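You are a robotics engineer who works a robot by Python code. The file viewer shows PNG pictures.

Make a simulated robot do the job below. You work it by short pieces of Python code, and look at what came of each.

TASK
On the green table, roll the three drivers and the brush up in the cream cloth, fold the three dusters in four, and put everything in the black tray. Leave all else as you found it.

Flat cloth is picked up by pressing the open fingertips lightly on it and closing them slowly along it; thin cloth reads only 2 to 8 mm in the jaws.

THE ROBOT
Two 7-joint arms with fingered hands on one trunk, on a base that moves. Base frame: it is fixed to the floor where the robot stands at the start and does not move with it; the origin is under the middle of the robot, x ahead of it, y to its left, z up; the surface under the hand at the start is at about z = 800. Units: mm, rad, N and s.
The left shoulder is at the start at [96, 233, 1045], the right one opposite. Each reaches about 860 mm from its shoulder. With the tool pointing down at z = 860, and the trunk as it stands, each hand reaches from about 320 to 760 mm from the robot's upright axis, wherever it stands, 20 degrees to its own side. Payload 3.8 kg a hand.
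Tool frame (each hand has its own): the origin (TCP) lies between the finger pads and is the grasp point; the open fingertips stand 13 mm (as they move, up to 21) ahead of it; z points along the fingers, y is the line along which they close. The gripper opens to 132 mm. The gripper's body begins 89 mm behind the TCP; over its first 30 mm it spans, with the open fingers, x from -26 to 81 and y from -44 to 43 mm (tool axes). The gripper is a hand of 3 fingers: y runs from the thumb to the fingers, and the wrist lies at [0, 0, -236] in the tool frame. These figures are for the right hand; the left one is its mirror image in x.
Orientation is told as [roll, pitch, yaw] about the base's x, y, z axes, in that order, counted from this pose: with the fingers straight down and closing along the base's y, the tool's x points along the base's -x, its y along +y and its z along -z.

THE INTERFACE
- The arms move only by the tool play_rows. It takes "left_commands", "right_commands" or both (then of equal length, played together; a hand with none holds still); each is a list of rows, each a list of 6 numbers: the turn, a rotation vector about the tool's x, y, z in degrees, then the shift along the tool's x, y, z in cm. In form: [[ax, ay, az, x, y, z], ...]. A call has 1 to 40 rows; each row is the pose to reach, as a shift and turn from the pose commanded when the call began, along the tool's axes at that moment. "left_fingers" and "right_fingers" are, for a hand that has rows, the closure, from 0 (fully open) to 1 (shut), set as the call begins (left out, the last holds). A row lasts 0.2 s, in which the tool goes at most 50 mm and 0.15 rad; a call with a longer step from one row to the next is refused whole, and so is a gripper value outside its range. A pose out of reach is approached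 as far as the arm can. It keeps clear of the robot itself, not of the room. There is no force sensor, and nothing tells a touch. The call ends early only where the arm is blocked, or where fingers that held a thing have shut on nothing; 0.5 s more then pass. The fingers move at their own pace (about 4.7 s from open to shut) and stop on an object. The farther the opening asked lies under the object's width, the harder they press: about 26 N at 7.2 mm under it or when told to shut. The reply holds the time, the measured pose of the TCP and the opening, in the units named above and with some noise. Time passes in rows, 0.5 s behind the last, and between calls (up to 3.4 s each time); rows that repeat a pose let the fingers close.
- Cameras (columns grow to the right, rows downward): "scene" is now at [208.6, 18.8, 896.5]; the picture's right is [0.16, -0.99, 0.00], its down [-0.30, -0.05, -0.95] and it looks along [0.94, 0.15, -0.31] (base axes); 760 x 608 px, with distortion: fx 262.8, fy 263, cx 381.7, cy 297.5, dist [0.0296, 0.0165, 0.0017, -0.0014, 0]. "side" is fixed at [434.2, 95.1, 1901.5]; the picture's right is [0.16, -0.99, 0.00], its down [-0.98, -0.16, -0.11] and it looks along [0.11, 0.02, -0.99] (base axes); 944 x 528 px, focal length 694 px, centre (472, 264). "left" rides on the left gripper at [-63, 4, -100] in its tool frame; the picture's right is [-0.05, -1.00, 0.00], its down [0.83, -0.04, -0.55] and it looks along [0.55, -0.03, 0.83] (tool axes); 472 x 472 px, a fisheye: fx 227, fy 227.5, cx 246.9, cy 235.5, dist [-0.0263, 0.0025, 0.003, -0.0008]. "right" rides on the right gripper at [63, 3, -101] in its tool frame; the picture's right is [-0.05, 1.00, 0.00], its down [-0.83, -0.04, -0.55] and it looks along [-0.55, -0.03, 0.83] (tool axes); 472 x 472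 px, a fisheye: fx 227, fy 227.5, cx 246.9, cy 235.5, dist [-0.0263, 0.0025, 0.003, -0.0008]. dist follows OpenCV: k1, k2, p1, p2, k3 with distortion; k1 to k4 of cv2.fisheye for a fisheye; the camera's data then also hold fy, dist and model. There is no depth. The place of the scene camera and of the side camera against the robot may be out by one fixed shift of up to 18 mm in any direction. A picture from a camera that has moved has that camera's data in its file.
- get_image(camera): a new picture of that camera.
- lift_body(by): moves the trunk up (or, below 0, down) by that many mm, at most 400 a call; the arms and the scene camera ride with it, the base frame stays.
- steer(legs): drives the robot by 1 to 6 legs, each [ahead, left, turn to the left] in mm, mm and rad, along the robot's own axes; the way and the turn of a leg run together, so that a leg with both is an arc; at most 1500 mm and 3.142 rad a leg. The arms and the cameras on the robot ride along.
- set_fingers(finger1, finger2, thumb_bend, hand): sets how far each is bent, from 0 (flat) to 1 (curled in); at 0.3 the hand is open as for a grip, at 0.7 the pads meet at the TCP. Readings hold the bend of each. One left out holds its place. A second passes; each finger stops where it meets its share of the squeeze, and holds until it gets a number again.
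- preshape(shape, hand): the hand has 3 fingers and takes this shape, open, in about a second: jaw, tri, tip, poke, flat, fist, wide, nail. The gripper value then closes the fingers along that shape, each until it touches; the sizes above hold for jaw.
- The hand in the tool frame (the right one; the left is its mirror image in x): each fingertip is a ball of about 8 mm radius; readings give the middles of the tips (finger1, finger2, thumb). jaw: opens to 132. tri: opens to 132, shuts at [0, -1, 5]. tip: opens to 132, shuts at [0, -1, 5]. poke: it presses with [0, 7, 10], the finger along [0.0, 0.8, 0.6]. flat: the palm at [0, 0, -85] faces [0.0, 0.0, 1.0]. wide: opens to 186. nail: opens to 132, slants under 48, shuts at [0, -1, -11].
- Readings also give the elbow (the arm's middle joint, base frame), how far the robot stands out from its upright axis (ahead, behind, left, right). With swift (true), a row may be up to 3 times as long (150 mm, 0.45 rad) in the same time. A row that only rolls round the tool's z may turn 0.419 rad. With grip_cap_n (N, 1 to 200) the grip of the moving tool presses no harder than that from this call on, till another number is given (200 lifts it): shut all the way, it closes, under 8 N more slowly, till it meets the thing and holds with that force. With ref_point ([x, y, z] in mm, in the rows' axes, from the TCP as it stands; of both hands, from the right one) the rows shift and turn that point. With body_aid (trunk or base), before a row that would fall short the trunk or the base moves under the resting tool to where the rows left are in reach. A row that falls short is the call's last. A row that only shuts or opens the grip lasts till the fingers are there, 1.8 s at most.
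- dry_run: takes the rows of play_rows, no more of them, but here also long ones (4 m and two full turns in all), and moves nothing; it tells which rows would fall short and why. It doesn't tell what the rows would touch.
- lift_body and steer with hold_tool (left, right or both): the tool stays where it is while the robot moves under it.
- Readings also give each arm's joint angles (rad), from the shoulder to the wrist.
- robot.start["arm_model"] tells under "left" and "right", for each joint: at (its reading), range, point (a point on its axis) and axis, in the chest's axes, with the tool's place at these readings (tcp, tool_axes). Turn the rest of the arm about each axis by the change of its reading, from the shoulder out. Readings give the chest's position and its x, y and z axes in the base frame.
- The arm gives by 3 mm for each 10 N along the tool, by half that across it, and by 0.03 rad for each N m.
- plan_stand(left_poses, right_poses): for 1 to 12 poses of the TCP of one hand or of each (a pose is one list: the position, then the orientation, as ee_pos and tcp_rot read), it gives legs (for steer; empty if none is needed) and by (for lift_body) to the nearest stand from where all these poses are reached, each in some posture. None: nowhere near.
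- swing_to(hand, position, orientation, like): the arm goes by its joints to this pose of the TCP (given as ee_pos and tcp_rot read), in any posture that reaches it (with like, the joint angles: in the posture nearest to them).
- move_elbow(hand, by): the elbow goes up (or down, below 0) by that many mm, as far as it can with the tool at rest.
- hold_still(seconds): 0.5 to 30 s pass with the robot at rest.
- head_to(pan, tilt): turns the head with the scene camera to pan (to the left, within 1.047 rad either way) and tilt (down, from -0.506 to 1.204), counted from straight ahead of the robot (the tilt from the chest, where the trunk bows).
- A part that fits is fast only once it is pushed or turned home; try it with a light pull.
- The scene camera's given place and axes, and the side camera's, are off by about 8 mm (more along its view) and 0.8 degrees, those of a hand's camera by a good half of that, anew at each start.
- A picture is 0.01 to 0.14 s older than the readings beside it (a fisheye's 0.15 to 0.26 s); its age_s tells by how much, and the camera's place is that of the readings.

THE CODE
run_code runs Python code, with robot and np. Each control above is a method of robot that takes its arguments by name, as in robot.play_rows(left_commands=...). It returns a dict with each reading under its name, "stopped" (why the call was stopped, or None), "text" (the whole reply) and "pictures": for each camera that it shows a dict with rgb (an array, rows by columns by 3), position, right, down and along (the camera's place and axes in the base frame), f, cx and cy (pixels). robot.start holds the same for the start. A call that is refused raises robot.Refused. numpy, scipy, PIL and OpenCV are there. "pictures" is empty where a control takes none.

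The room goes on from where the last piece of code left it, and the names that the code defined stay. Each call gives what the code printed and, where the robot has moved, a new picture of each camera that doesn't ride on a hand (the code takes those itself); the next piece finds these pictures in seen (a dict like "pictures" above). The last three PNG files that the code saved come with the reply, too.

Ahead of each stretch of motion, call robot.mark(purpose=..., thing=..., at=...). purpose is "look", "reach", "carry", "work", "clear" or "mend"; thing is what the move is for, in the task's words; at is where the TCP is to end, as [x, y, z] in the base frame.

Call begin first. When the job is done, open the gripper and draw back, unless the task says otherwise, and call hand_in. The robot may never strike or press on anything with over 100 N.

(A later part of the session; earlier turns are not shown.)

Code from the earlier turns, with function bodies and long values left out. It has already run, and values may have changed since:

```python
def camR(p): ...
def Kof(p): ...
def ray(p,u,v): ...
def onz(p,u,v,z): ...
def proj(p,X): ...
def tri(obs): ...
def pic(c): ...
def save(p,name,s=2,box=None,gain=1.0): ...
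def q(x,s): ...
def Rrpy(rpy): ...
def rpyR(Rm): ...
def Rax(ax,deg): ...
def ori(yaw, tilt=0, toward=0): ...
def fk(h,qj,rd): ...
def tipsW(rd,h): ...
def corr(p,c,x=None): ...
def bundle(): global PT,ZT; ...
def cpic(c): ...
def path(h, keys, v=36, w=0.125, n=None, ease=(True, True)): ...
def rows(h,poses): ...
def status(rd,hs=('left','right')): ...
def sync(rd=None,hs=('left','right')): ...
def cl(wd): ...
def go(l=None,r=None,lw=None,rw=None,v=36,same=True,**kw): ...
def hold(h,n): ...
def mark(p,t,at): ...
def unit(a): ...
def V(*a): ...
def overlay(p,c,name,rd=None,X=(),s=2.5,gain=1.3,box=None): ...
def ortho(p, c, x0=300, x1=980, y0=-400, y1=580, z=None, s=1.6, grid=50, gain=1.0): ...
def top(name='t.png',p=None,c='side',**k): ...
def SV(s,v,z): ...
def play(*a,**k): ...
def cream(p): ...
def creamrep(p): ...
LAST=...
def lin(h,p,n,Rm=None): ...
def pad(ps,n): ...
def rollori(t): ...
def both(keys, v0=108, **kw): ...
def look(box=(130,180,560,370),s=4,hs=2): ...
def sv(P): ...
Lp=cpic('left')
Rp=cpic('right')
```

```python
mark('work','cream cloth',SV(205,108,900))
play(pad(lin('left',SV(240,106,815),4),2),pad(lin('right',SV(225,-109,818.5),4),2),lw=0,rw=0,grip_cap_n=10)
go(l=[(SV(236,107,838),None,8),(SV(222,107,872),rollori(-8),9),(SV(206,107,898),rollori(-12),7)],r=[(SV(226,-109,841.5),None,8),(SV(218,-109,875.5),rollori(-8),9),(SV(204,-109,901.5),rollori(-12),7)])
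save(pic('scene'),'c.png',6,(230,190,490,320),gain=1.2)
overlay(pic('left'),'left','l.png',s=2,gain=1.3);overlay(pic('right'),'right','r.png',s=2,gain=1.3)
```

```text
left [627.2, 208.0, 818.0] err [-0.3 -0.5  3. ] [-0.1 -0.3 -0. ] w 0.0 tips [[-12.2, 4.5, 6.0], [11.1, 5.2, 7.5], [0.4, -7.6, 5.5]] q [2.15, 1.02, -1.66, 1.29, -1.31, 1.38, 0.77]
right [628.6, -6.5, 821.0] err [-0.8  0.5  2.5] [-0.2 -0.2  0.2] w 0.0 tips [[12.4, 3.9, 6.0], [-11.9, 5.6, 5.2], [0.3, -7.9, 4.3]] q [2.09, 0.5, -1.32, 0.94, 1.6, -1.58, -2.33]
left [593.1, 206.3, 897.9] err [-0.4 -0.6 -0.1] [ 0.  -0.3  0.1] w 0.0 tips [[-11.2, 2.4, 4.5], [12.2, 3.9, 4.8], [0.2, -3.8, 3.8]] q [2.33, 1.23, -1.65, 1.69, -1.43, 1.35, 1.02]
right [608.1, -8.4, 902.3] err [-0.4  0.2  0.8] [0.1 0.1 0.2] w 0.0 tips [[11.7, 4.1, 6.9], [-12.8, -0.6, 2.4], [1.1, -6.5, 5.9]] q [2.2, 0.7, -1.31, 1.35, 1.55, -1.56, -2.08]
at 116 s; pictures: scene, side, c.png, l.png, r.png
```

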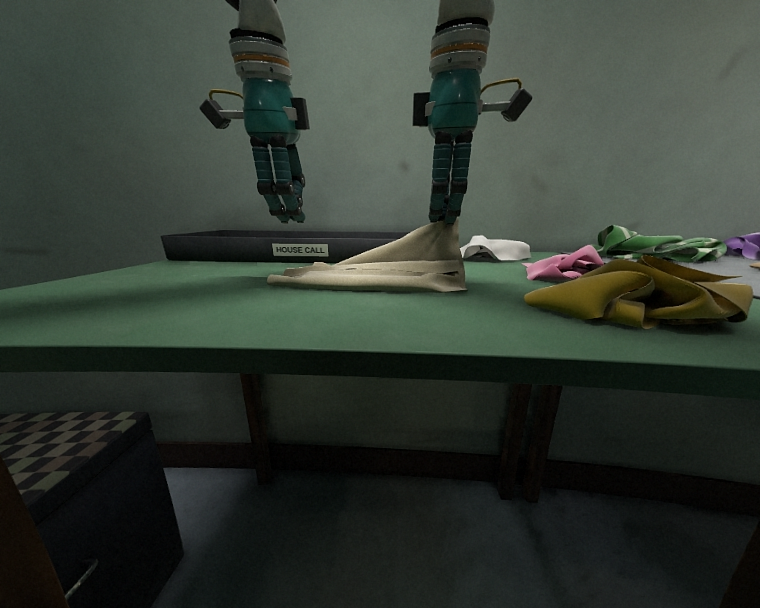

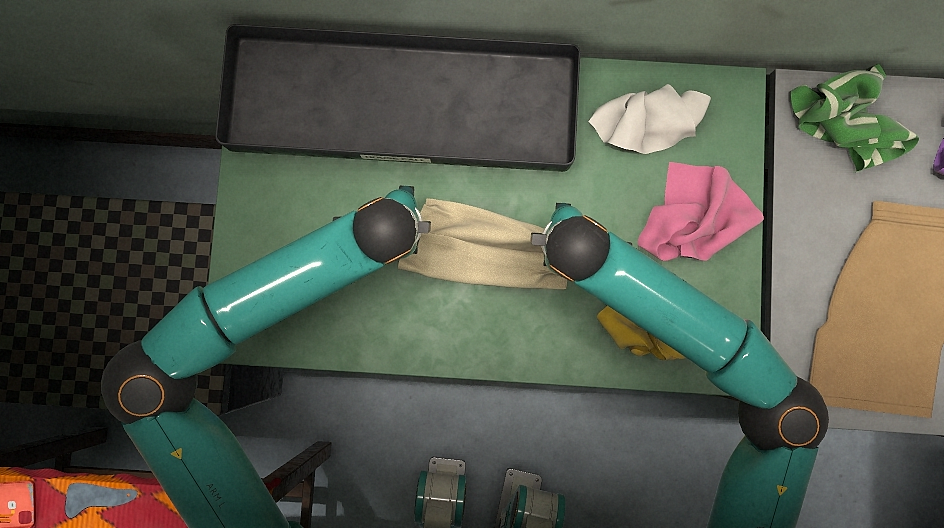

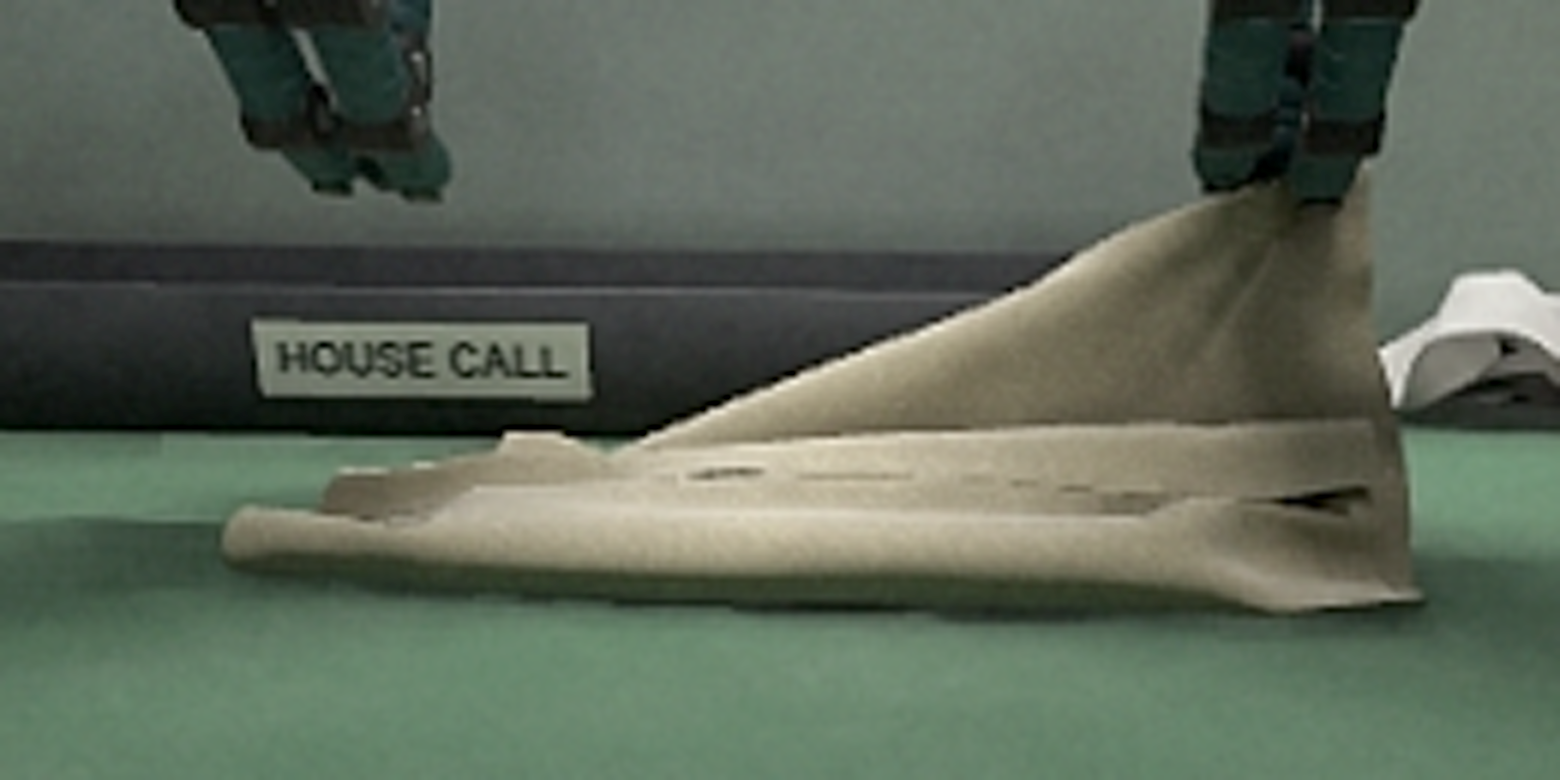

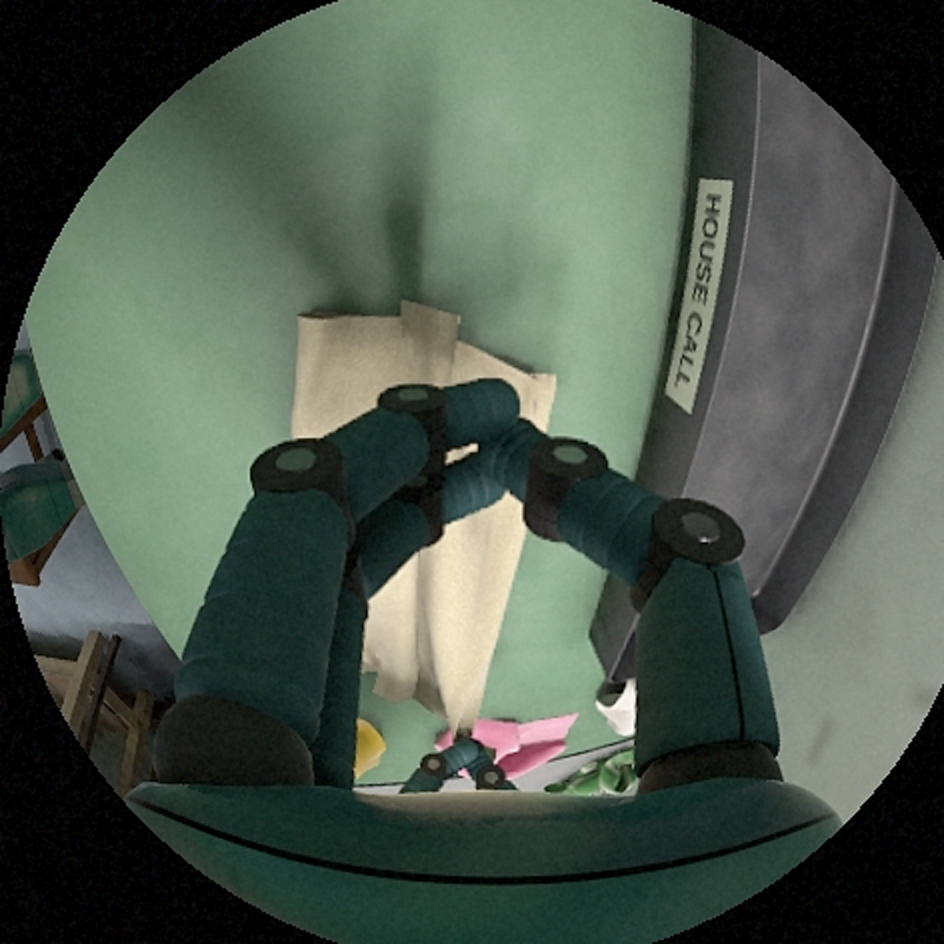

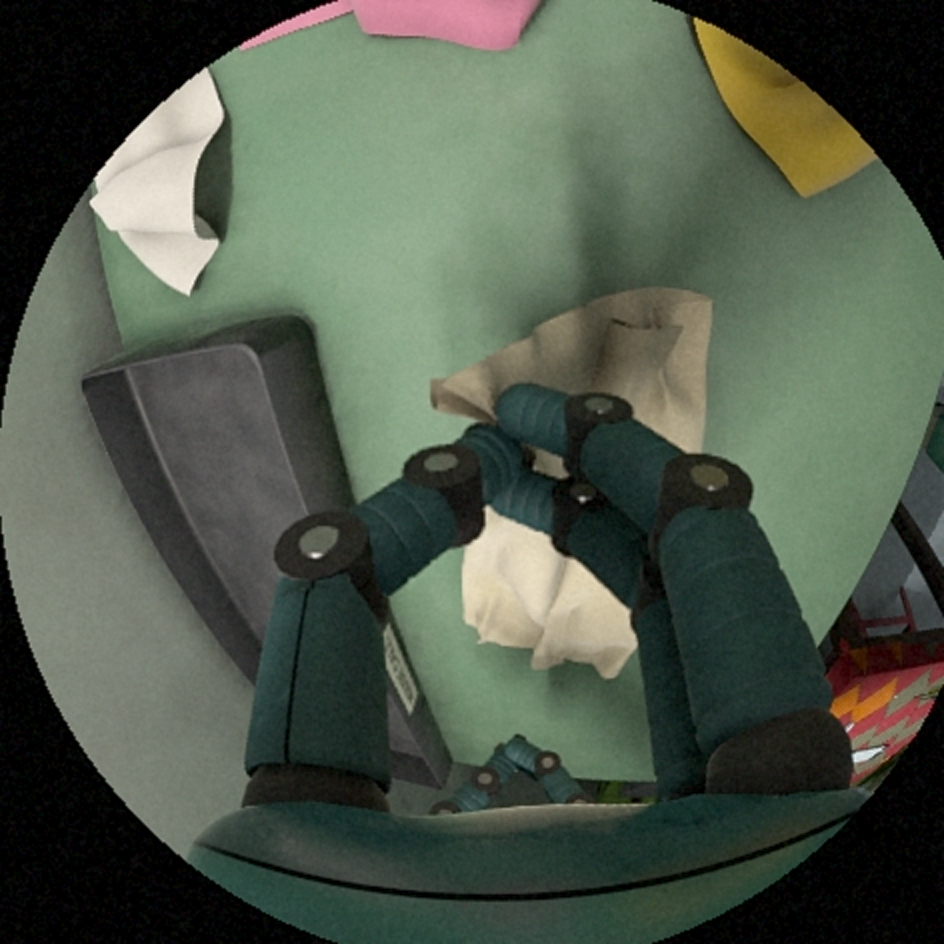

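```python
mark('mend','cream cloth',SV(232,-112,822))
go(l=[(SV(225,102,872),rollori(-4),9),(SV(235,98,846),rollori(0),9)],r=[(SV(222,-110,868),rollori(-6),10),(SV(234,-110,838),rollori(0),10),(SV(236,-109,822),None,6)],lw=38,quiet=True)
play(r=hold('right',3)+lin('right',SV(236,-109,846),4),rw=38)
overlay(pic('left'),'left','l.png',s=2.5,gain=1.3);overlay(pic('right'),'right','r.png',s=2.5,gain=1.3)
top('c.png',x0=440,x1=720,y0=-120,y1=300,s=3,z=808)
```

```text
right [639.9, -5.6, 847.1] err [-0.5  0.5  1.1] [-0.1 -0.1  0.3] w 38.8 tips [[12.1, 26.5, 4.7], [-12.8, 27.4, 5.0], [-0.5, -28.0, 3.7]] q [2.15, 0.48, -1.35, 0.84, 1.65, -1.61, -2.39]
at 122 s; pictures: scene, side, l.png, r.png, c.png
```

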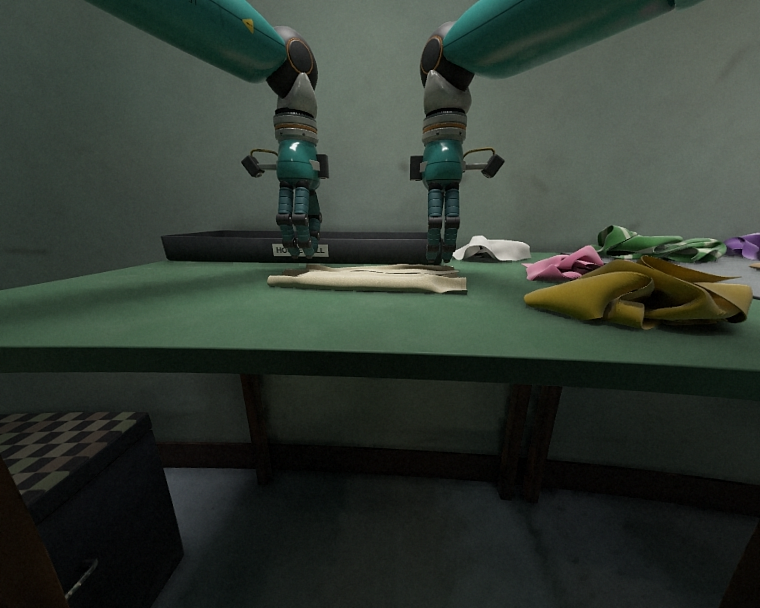

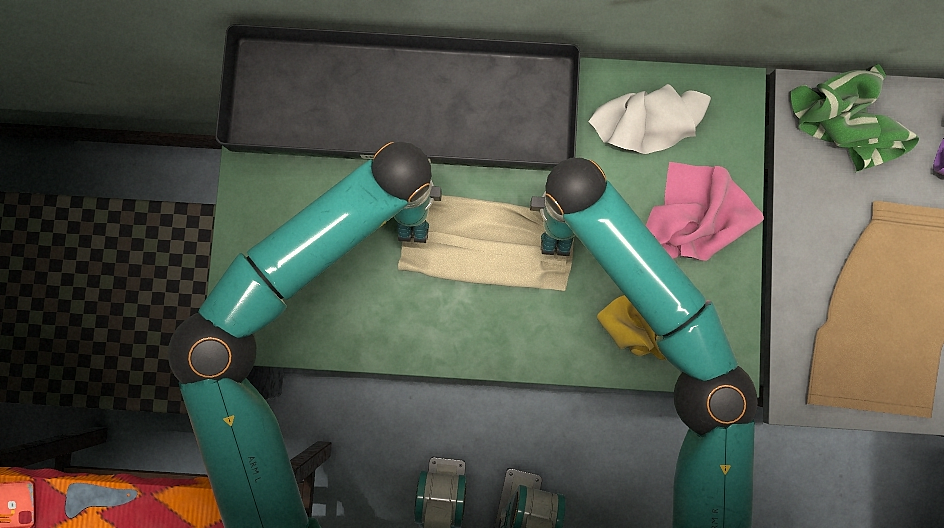

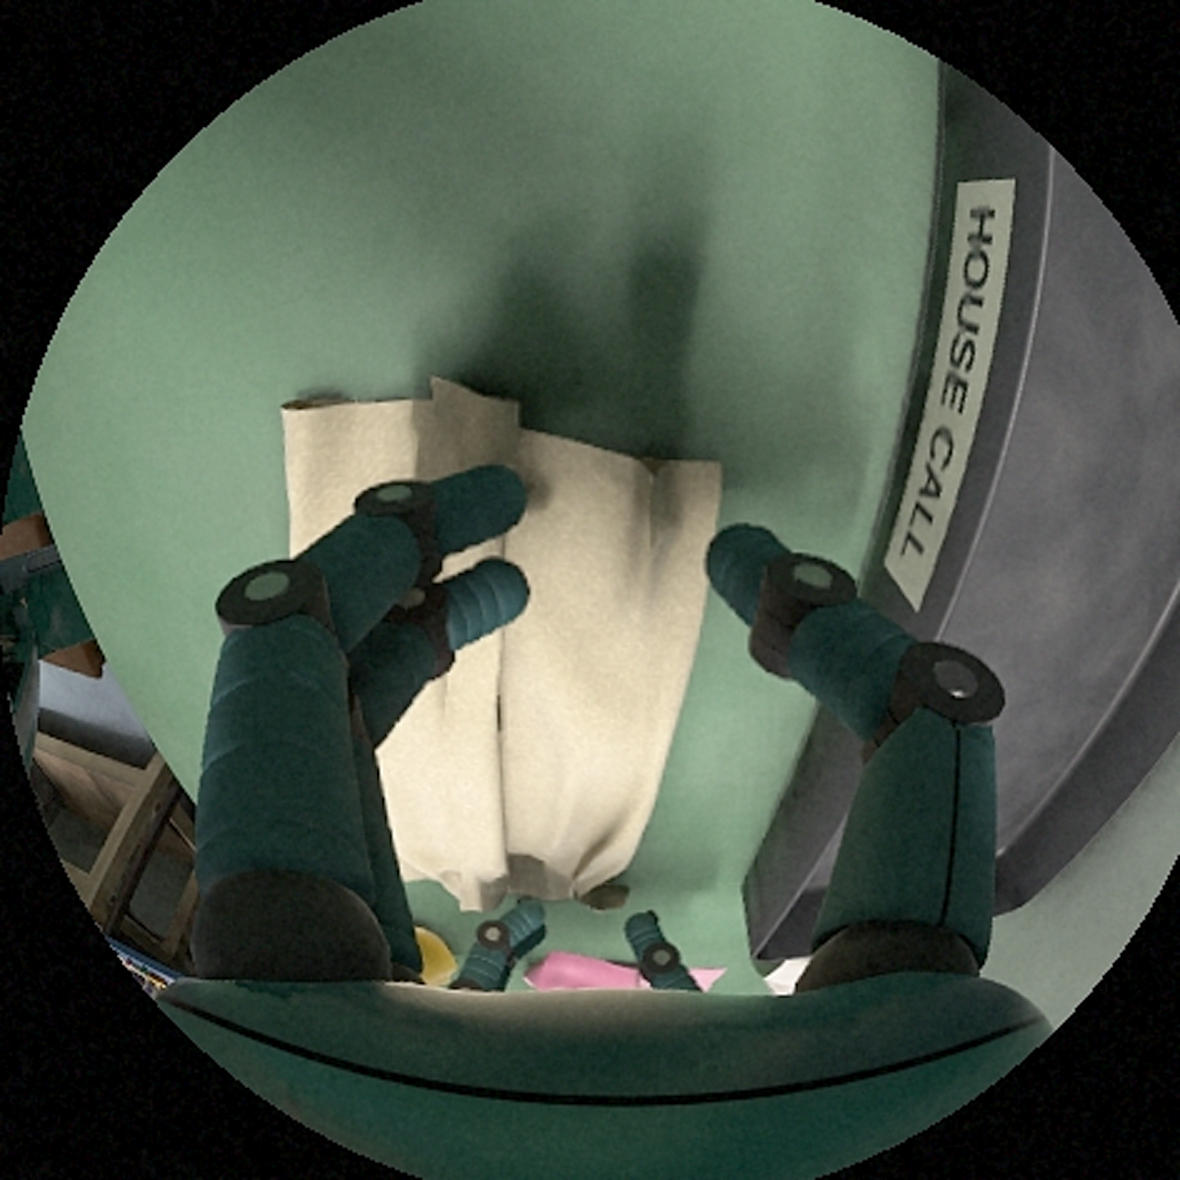

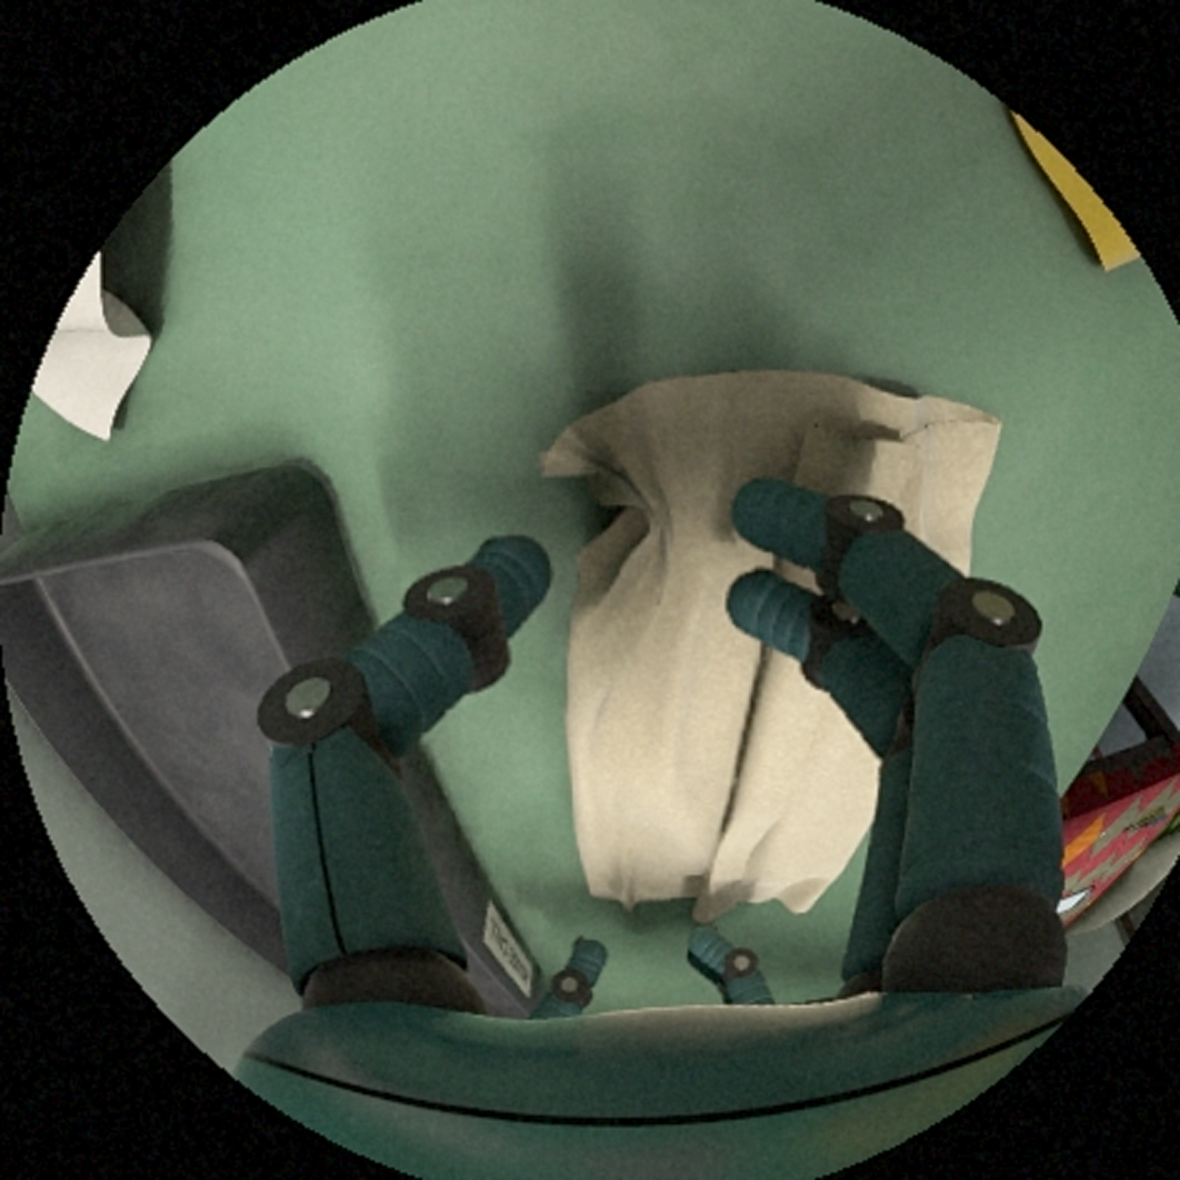

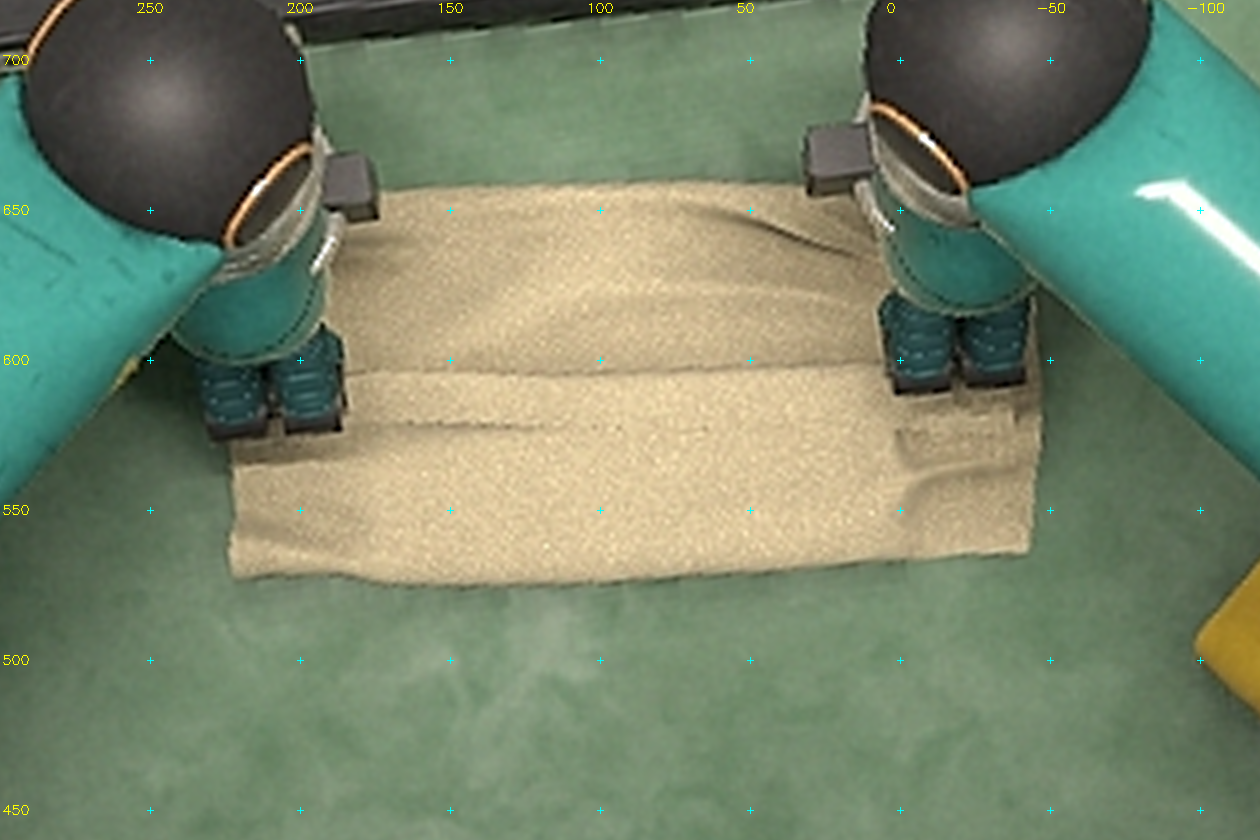

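```python
Lp=cpic('left');Rp=cpic('right')
print('L corner,edge',[sv(onz(Lp,*q(u,2.5),803.5)) for u in[(722,462),(712,560),(695,650)]],'apex',[sv(onz(Lp,*q(u,2.5),808)) for u in[(520,402),(503,560),(499,700)]],'side',[sv(onz(Lp,*q(u,2.5),803.5)) for u in[(525,428),(640,458)]],'rear',sv(onz(Lp,*q((282,405),2.5),808)))
print('R corner,edge',[sv(onz(Rp,*q(u,2.5),809)) for u in[(542,455),(580,560),(570,640),(568,740)]],'apex',[sv(onz(Rp,*q(u,2.5),814)) for u in[(806,425),(790,520),(762,680)]],'side',[sv(onz(Rp,*q(u,2.5),807)) for u in[(640,386),(760,370)]],'rear',sv(onz(Rp,*q((1000,422),2.5),811)))
save(pic('scene'),'c.png',7,(250,240,490,310),gain=1.0)
save(pic('left'),'l.png',6,(130,260,300,390),gain=1.0);save(pic('right'),'r.png',6,(200,130,410,380),gain=1.0)
```

```text
L corner,edge [array([264.4, 106.8, 803.5]), array([266. ,  75.7, 803.5]), array([265.8,  40.9, 803.5])] apex [array([210.2, 121.7, 808. ]), array([204.5,  74.6, 808. ]), array([199.7,  17.4, 808. ])] side [array([210.8, 113.2, 803.5]), array([242. , 106.2, 803.5])] rear [139.8 123.  808. ]
R corner,edge [array([ 262.7, -123. ,  809. ]), array([255.3, -90.7, 809. ]), array([261.1, -61.8, 809. ]), array([267. , -14.4, 809. ])] apex [array([ 194.8, -131. ,  814. ]), array([ 196.9, -103.9,  814. ]), array([199.4, -45.9, 814. ])] side [array([ 236.4, -139.7,  807. ]), array([ 205.7, -143.6,  807. ])] rear [ 131.2 -134.6  811. ]
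at 122 s; pictures: c.png, l.png, r.png
```

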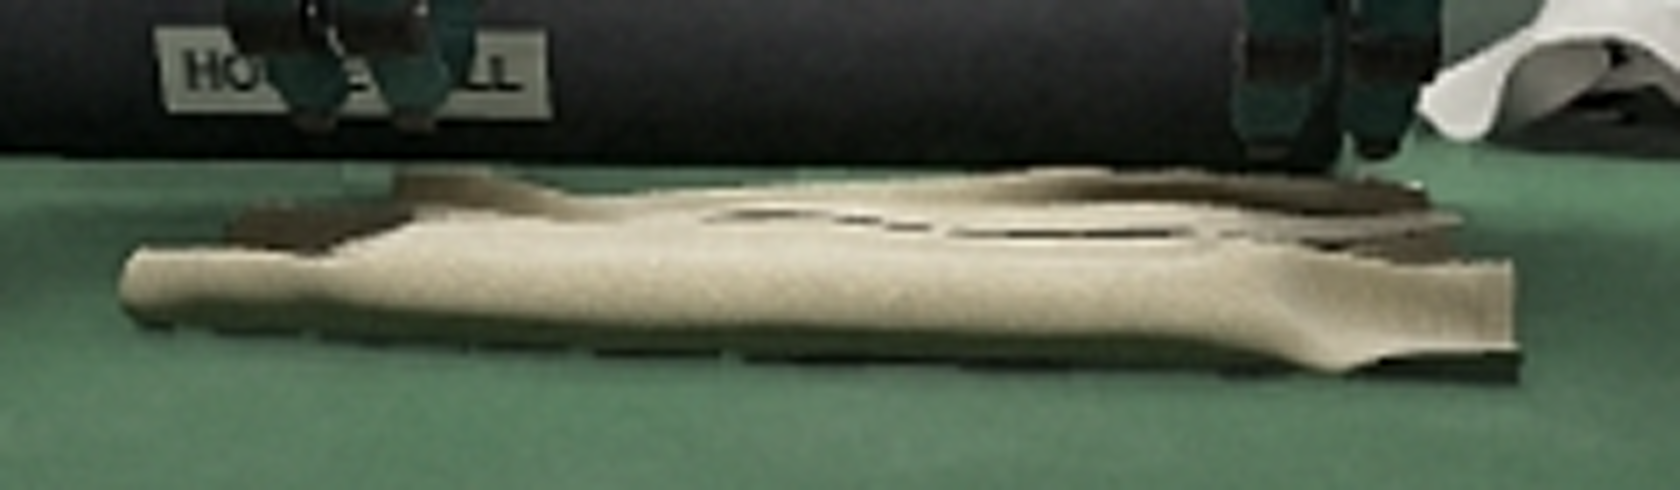

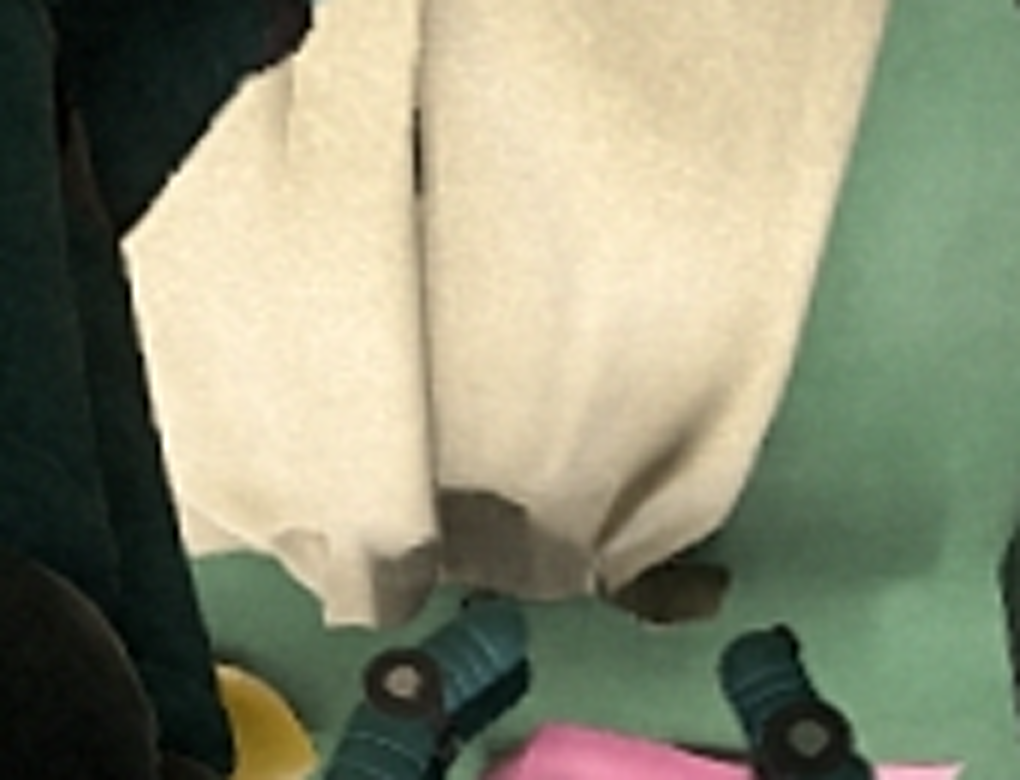

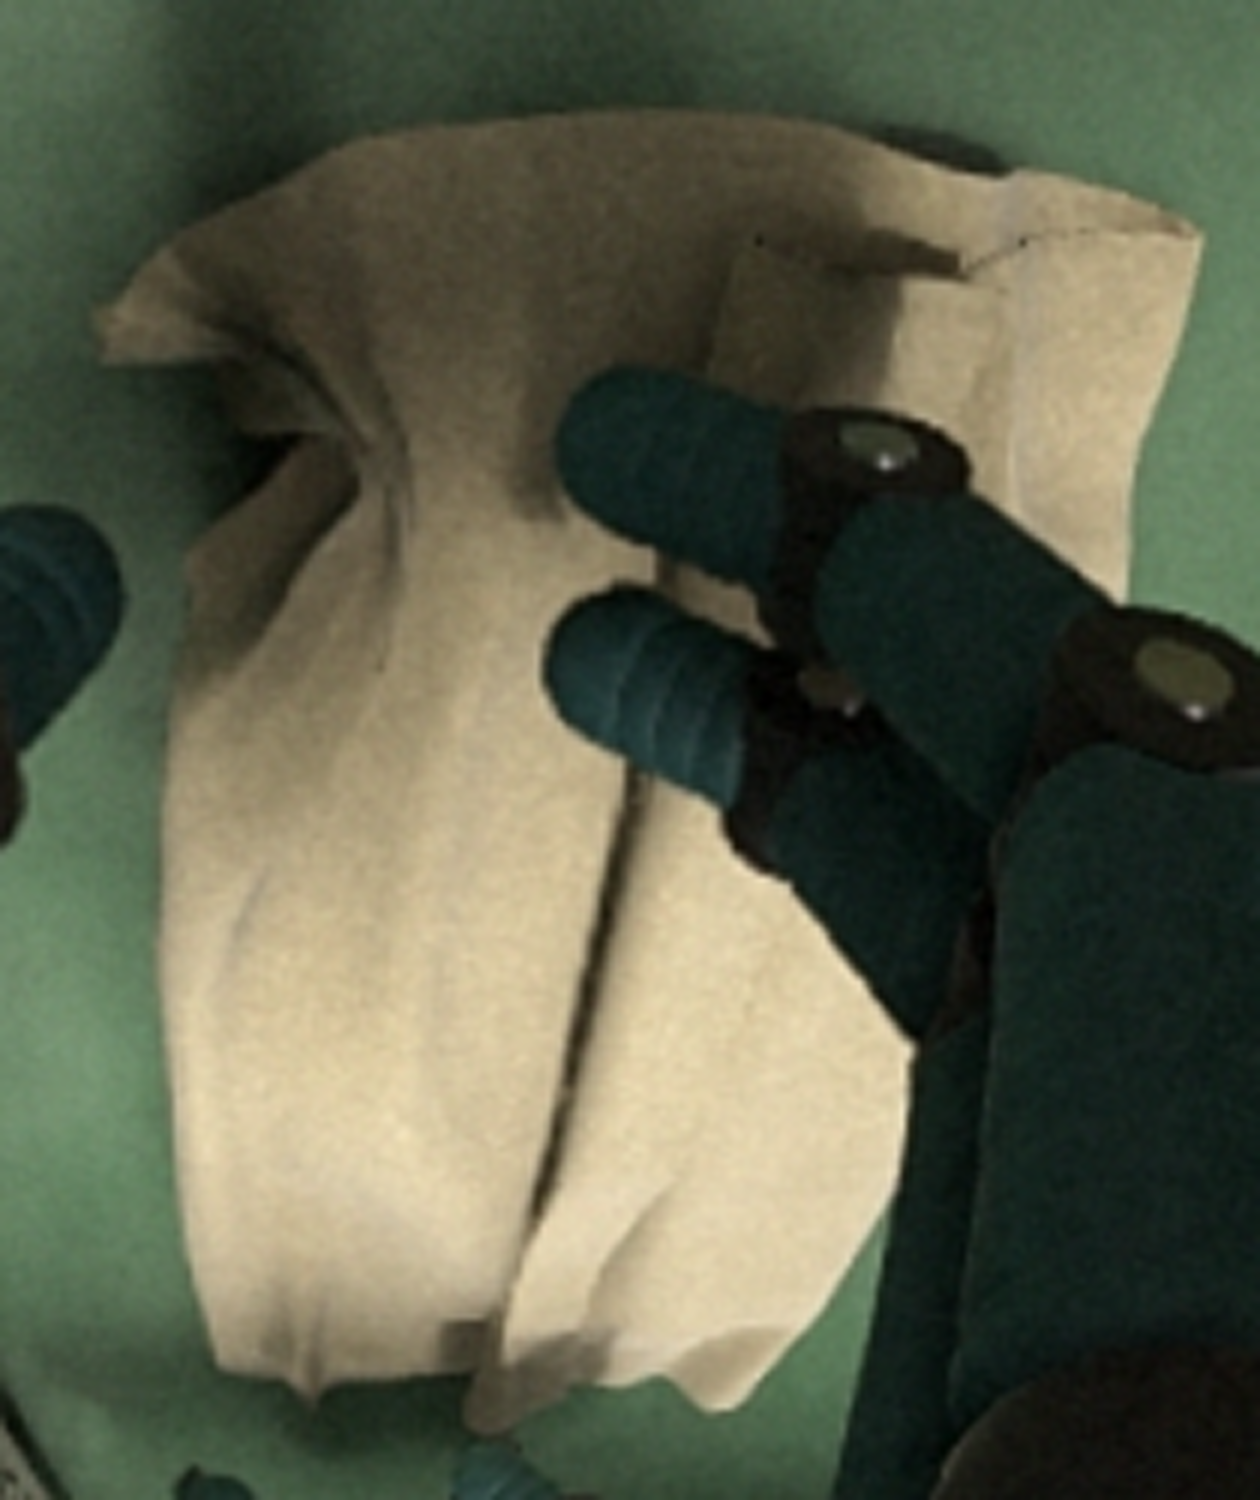

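```python
mark('reach','cream cloth',SV(238,90,814))
go(l=[(SV(238,90,830),None,8),(SV(238,90,814),None,6)],r=[(SV(231,-101,834),None,8),(SV(231,-101,817.3),None,6)],lw=34,rw=34,grip_cap_n=20)
play(hold('left',7),hold('right',7),lw=0,rw=0,grip_cap_n=20)
overlay(pic('left'),'left','l.png',s=3,gain=1.3,box=(120,120,380,380));overlay(pic('right'),'right','r.png',s=3,gain=1.3,box=(120,120,380,380))
```

```text
left [626.8, 192.2, 816.5] err [ 0.1 -0.2  2.5] [-0.1 -0.1  0.1] w 34.0 tips [[-12.2, 25.3, 5.1], [11.8, 25.0, 4.7], [-0.2, -26.5, 4.0]] q [2.15, 0.99, -1.65, 1.28, -1.31, 1.39, 0.8]
right [633.8, 2.0, 820.1] err [-1.   0.5  2.8] [0.  0.  0.3] w 34.0 tips [[11.7, 25.2, 6.5], [-11.7, 24.4, 4.7], [0.3, -25.4, 4.0]] q [2.11, 0.46, -1.35, 0.87, 1.62, -1.57, -2.36]
left [627.7, 192.0, 817.4] err [ 1.  -0.4  3.4] [-0.1 -0.4  0.1] w 0.0 tips [[-12.1, 6.4, 5.8], [12.0, 6.9, 6.1], [-0.5, -5.2, 5.0]] q [2.16, 0.99, -1.65, 1.29, -1.31, 1.38, 0.8]
right [634.8, 2.3, 820.9] err [0.  0.8 3.6] [ 0.  -0.3  0.2] w 0.0 tips [[12.6, 4.9, 6.2], [-11.9, 5.3, 6.2], [-0.4, -7.3, 5.1]] q [2.12, 0.46, -1.35, 0.87, 1.62, -1.57, -2.36]
at 126 s; pictures: scene, side, l.png, r.png
```

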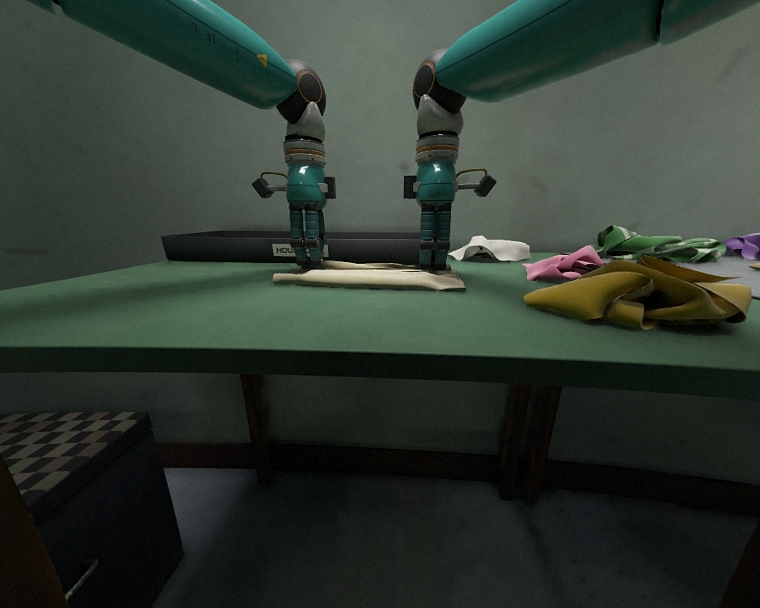

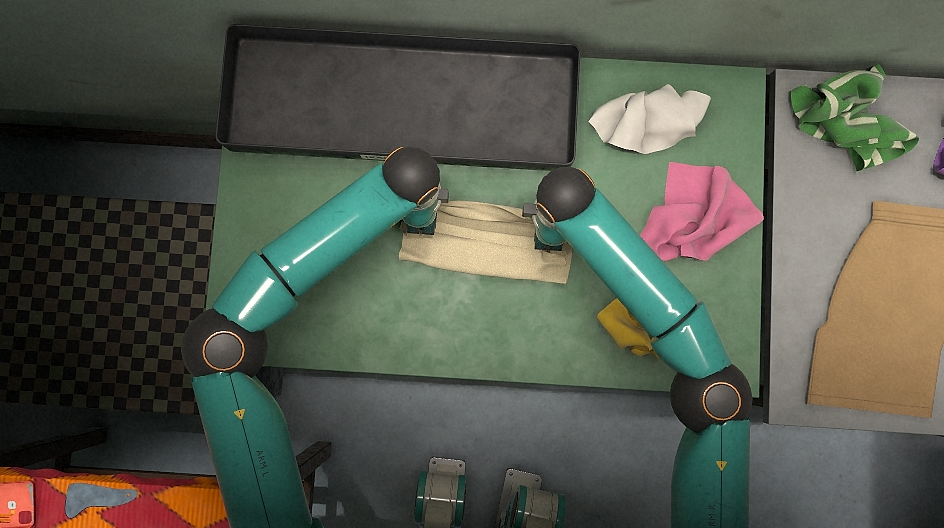

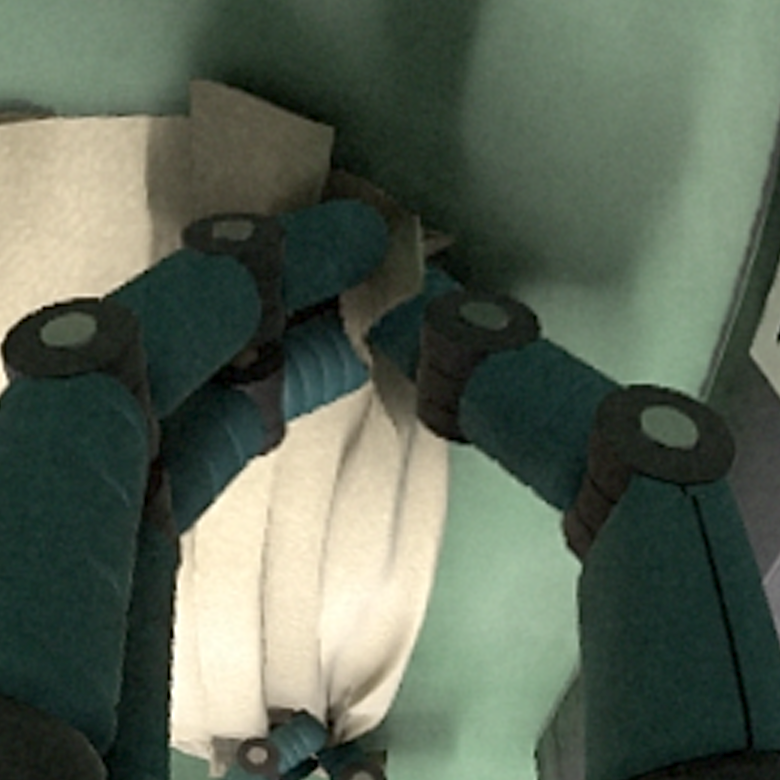

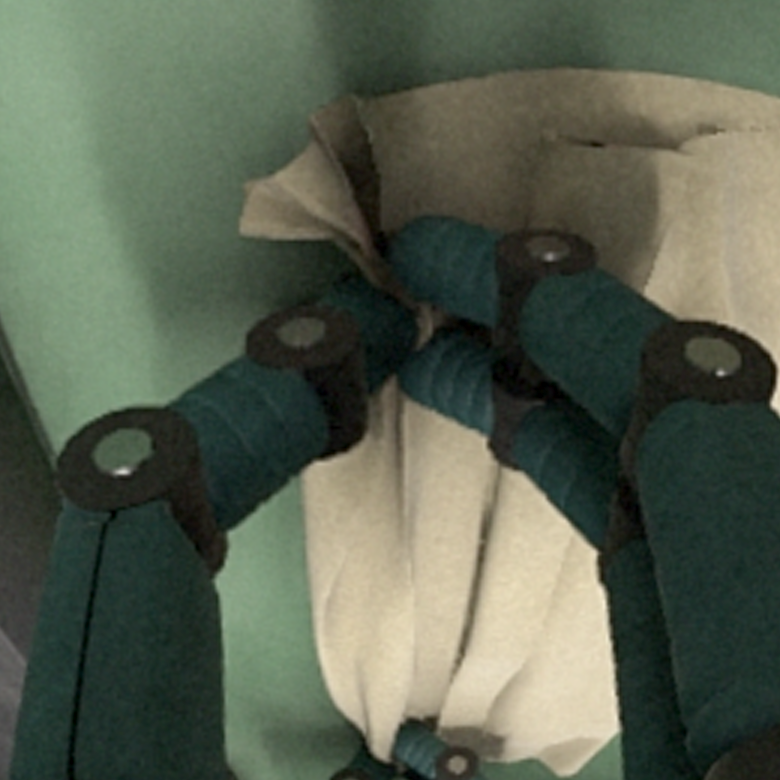

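```python
mark('work','cream cloth',SV(205,94,895))
go(l=[(SV(235,92,838),None,8),(SV(222,94,870),rollori(-6),9),(SV(208,95,895),rollori(-10),7)],r=[(SV(231,-101,841.5),None,8),(SV(220,-102,873.5),rollori(-6),9),(SV(208,-102,898.5),rollori(-10),7)])
save(pic('scene'),'c.png',6,(230,190,490,320),gain=1.2)
overlay(pic('left'),'left','l.png',s=2,gain=1.3);overlay(pic('right'),'right','r.png',s=2,gain=1.3)
```

```text
left [596.5, 194.2, 894.9] err [ 0.1 -0.9 -0.1] [ 0.1 -0.  -0. ] w 0.0 tips [[-12.1, 6.4, 5.8], [12.0, 6.9, 6.1], [-0.5, -5.2, 5.0]] q [2.33, 1.18, -1.65, 1.63, -1.4, 1.38, 1.0]
right [611.8, -1.0, 899.1] err [-0.1  0.3  0.6] [ 0.2 -0.1  0.4] w 0.0 tips [[12.6, 4.9, 6.2], [-11.9, 5.3, 6.2], [0.3, -6.4, 4.9]] q [2.21, 0.66, -1.32, 1.28, 1.58, -1.56, -2.12]
at 131 s; pictures: scene, side, c.png, l.png, r.png
```

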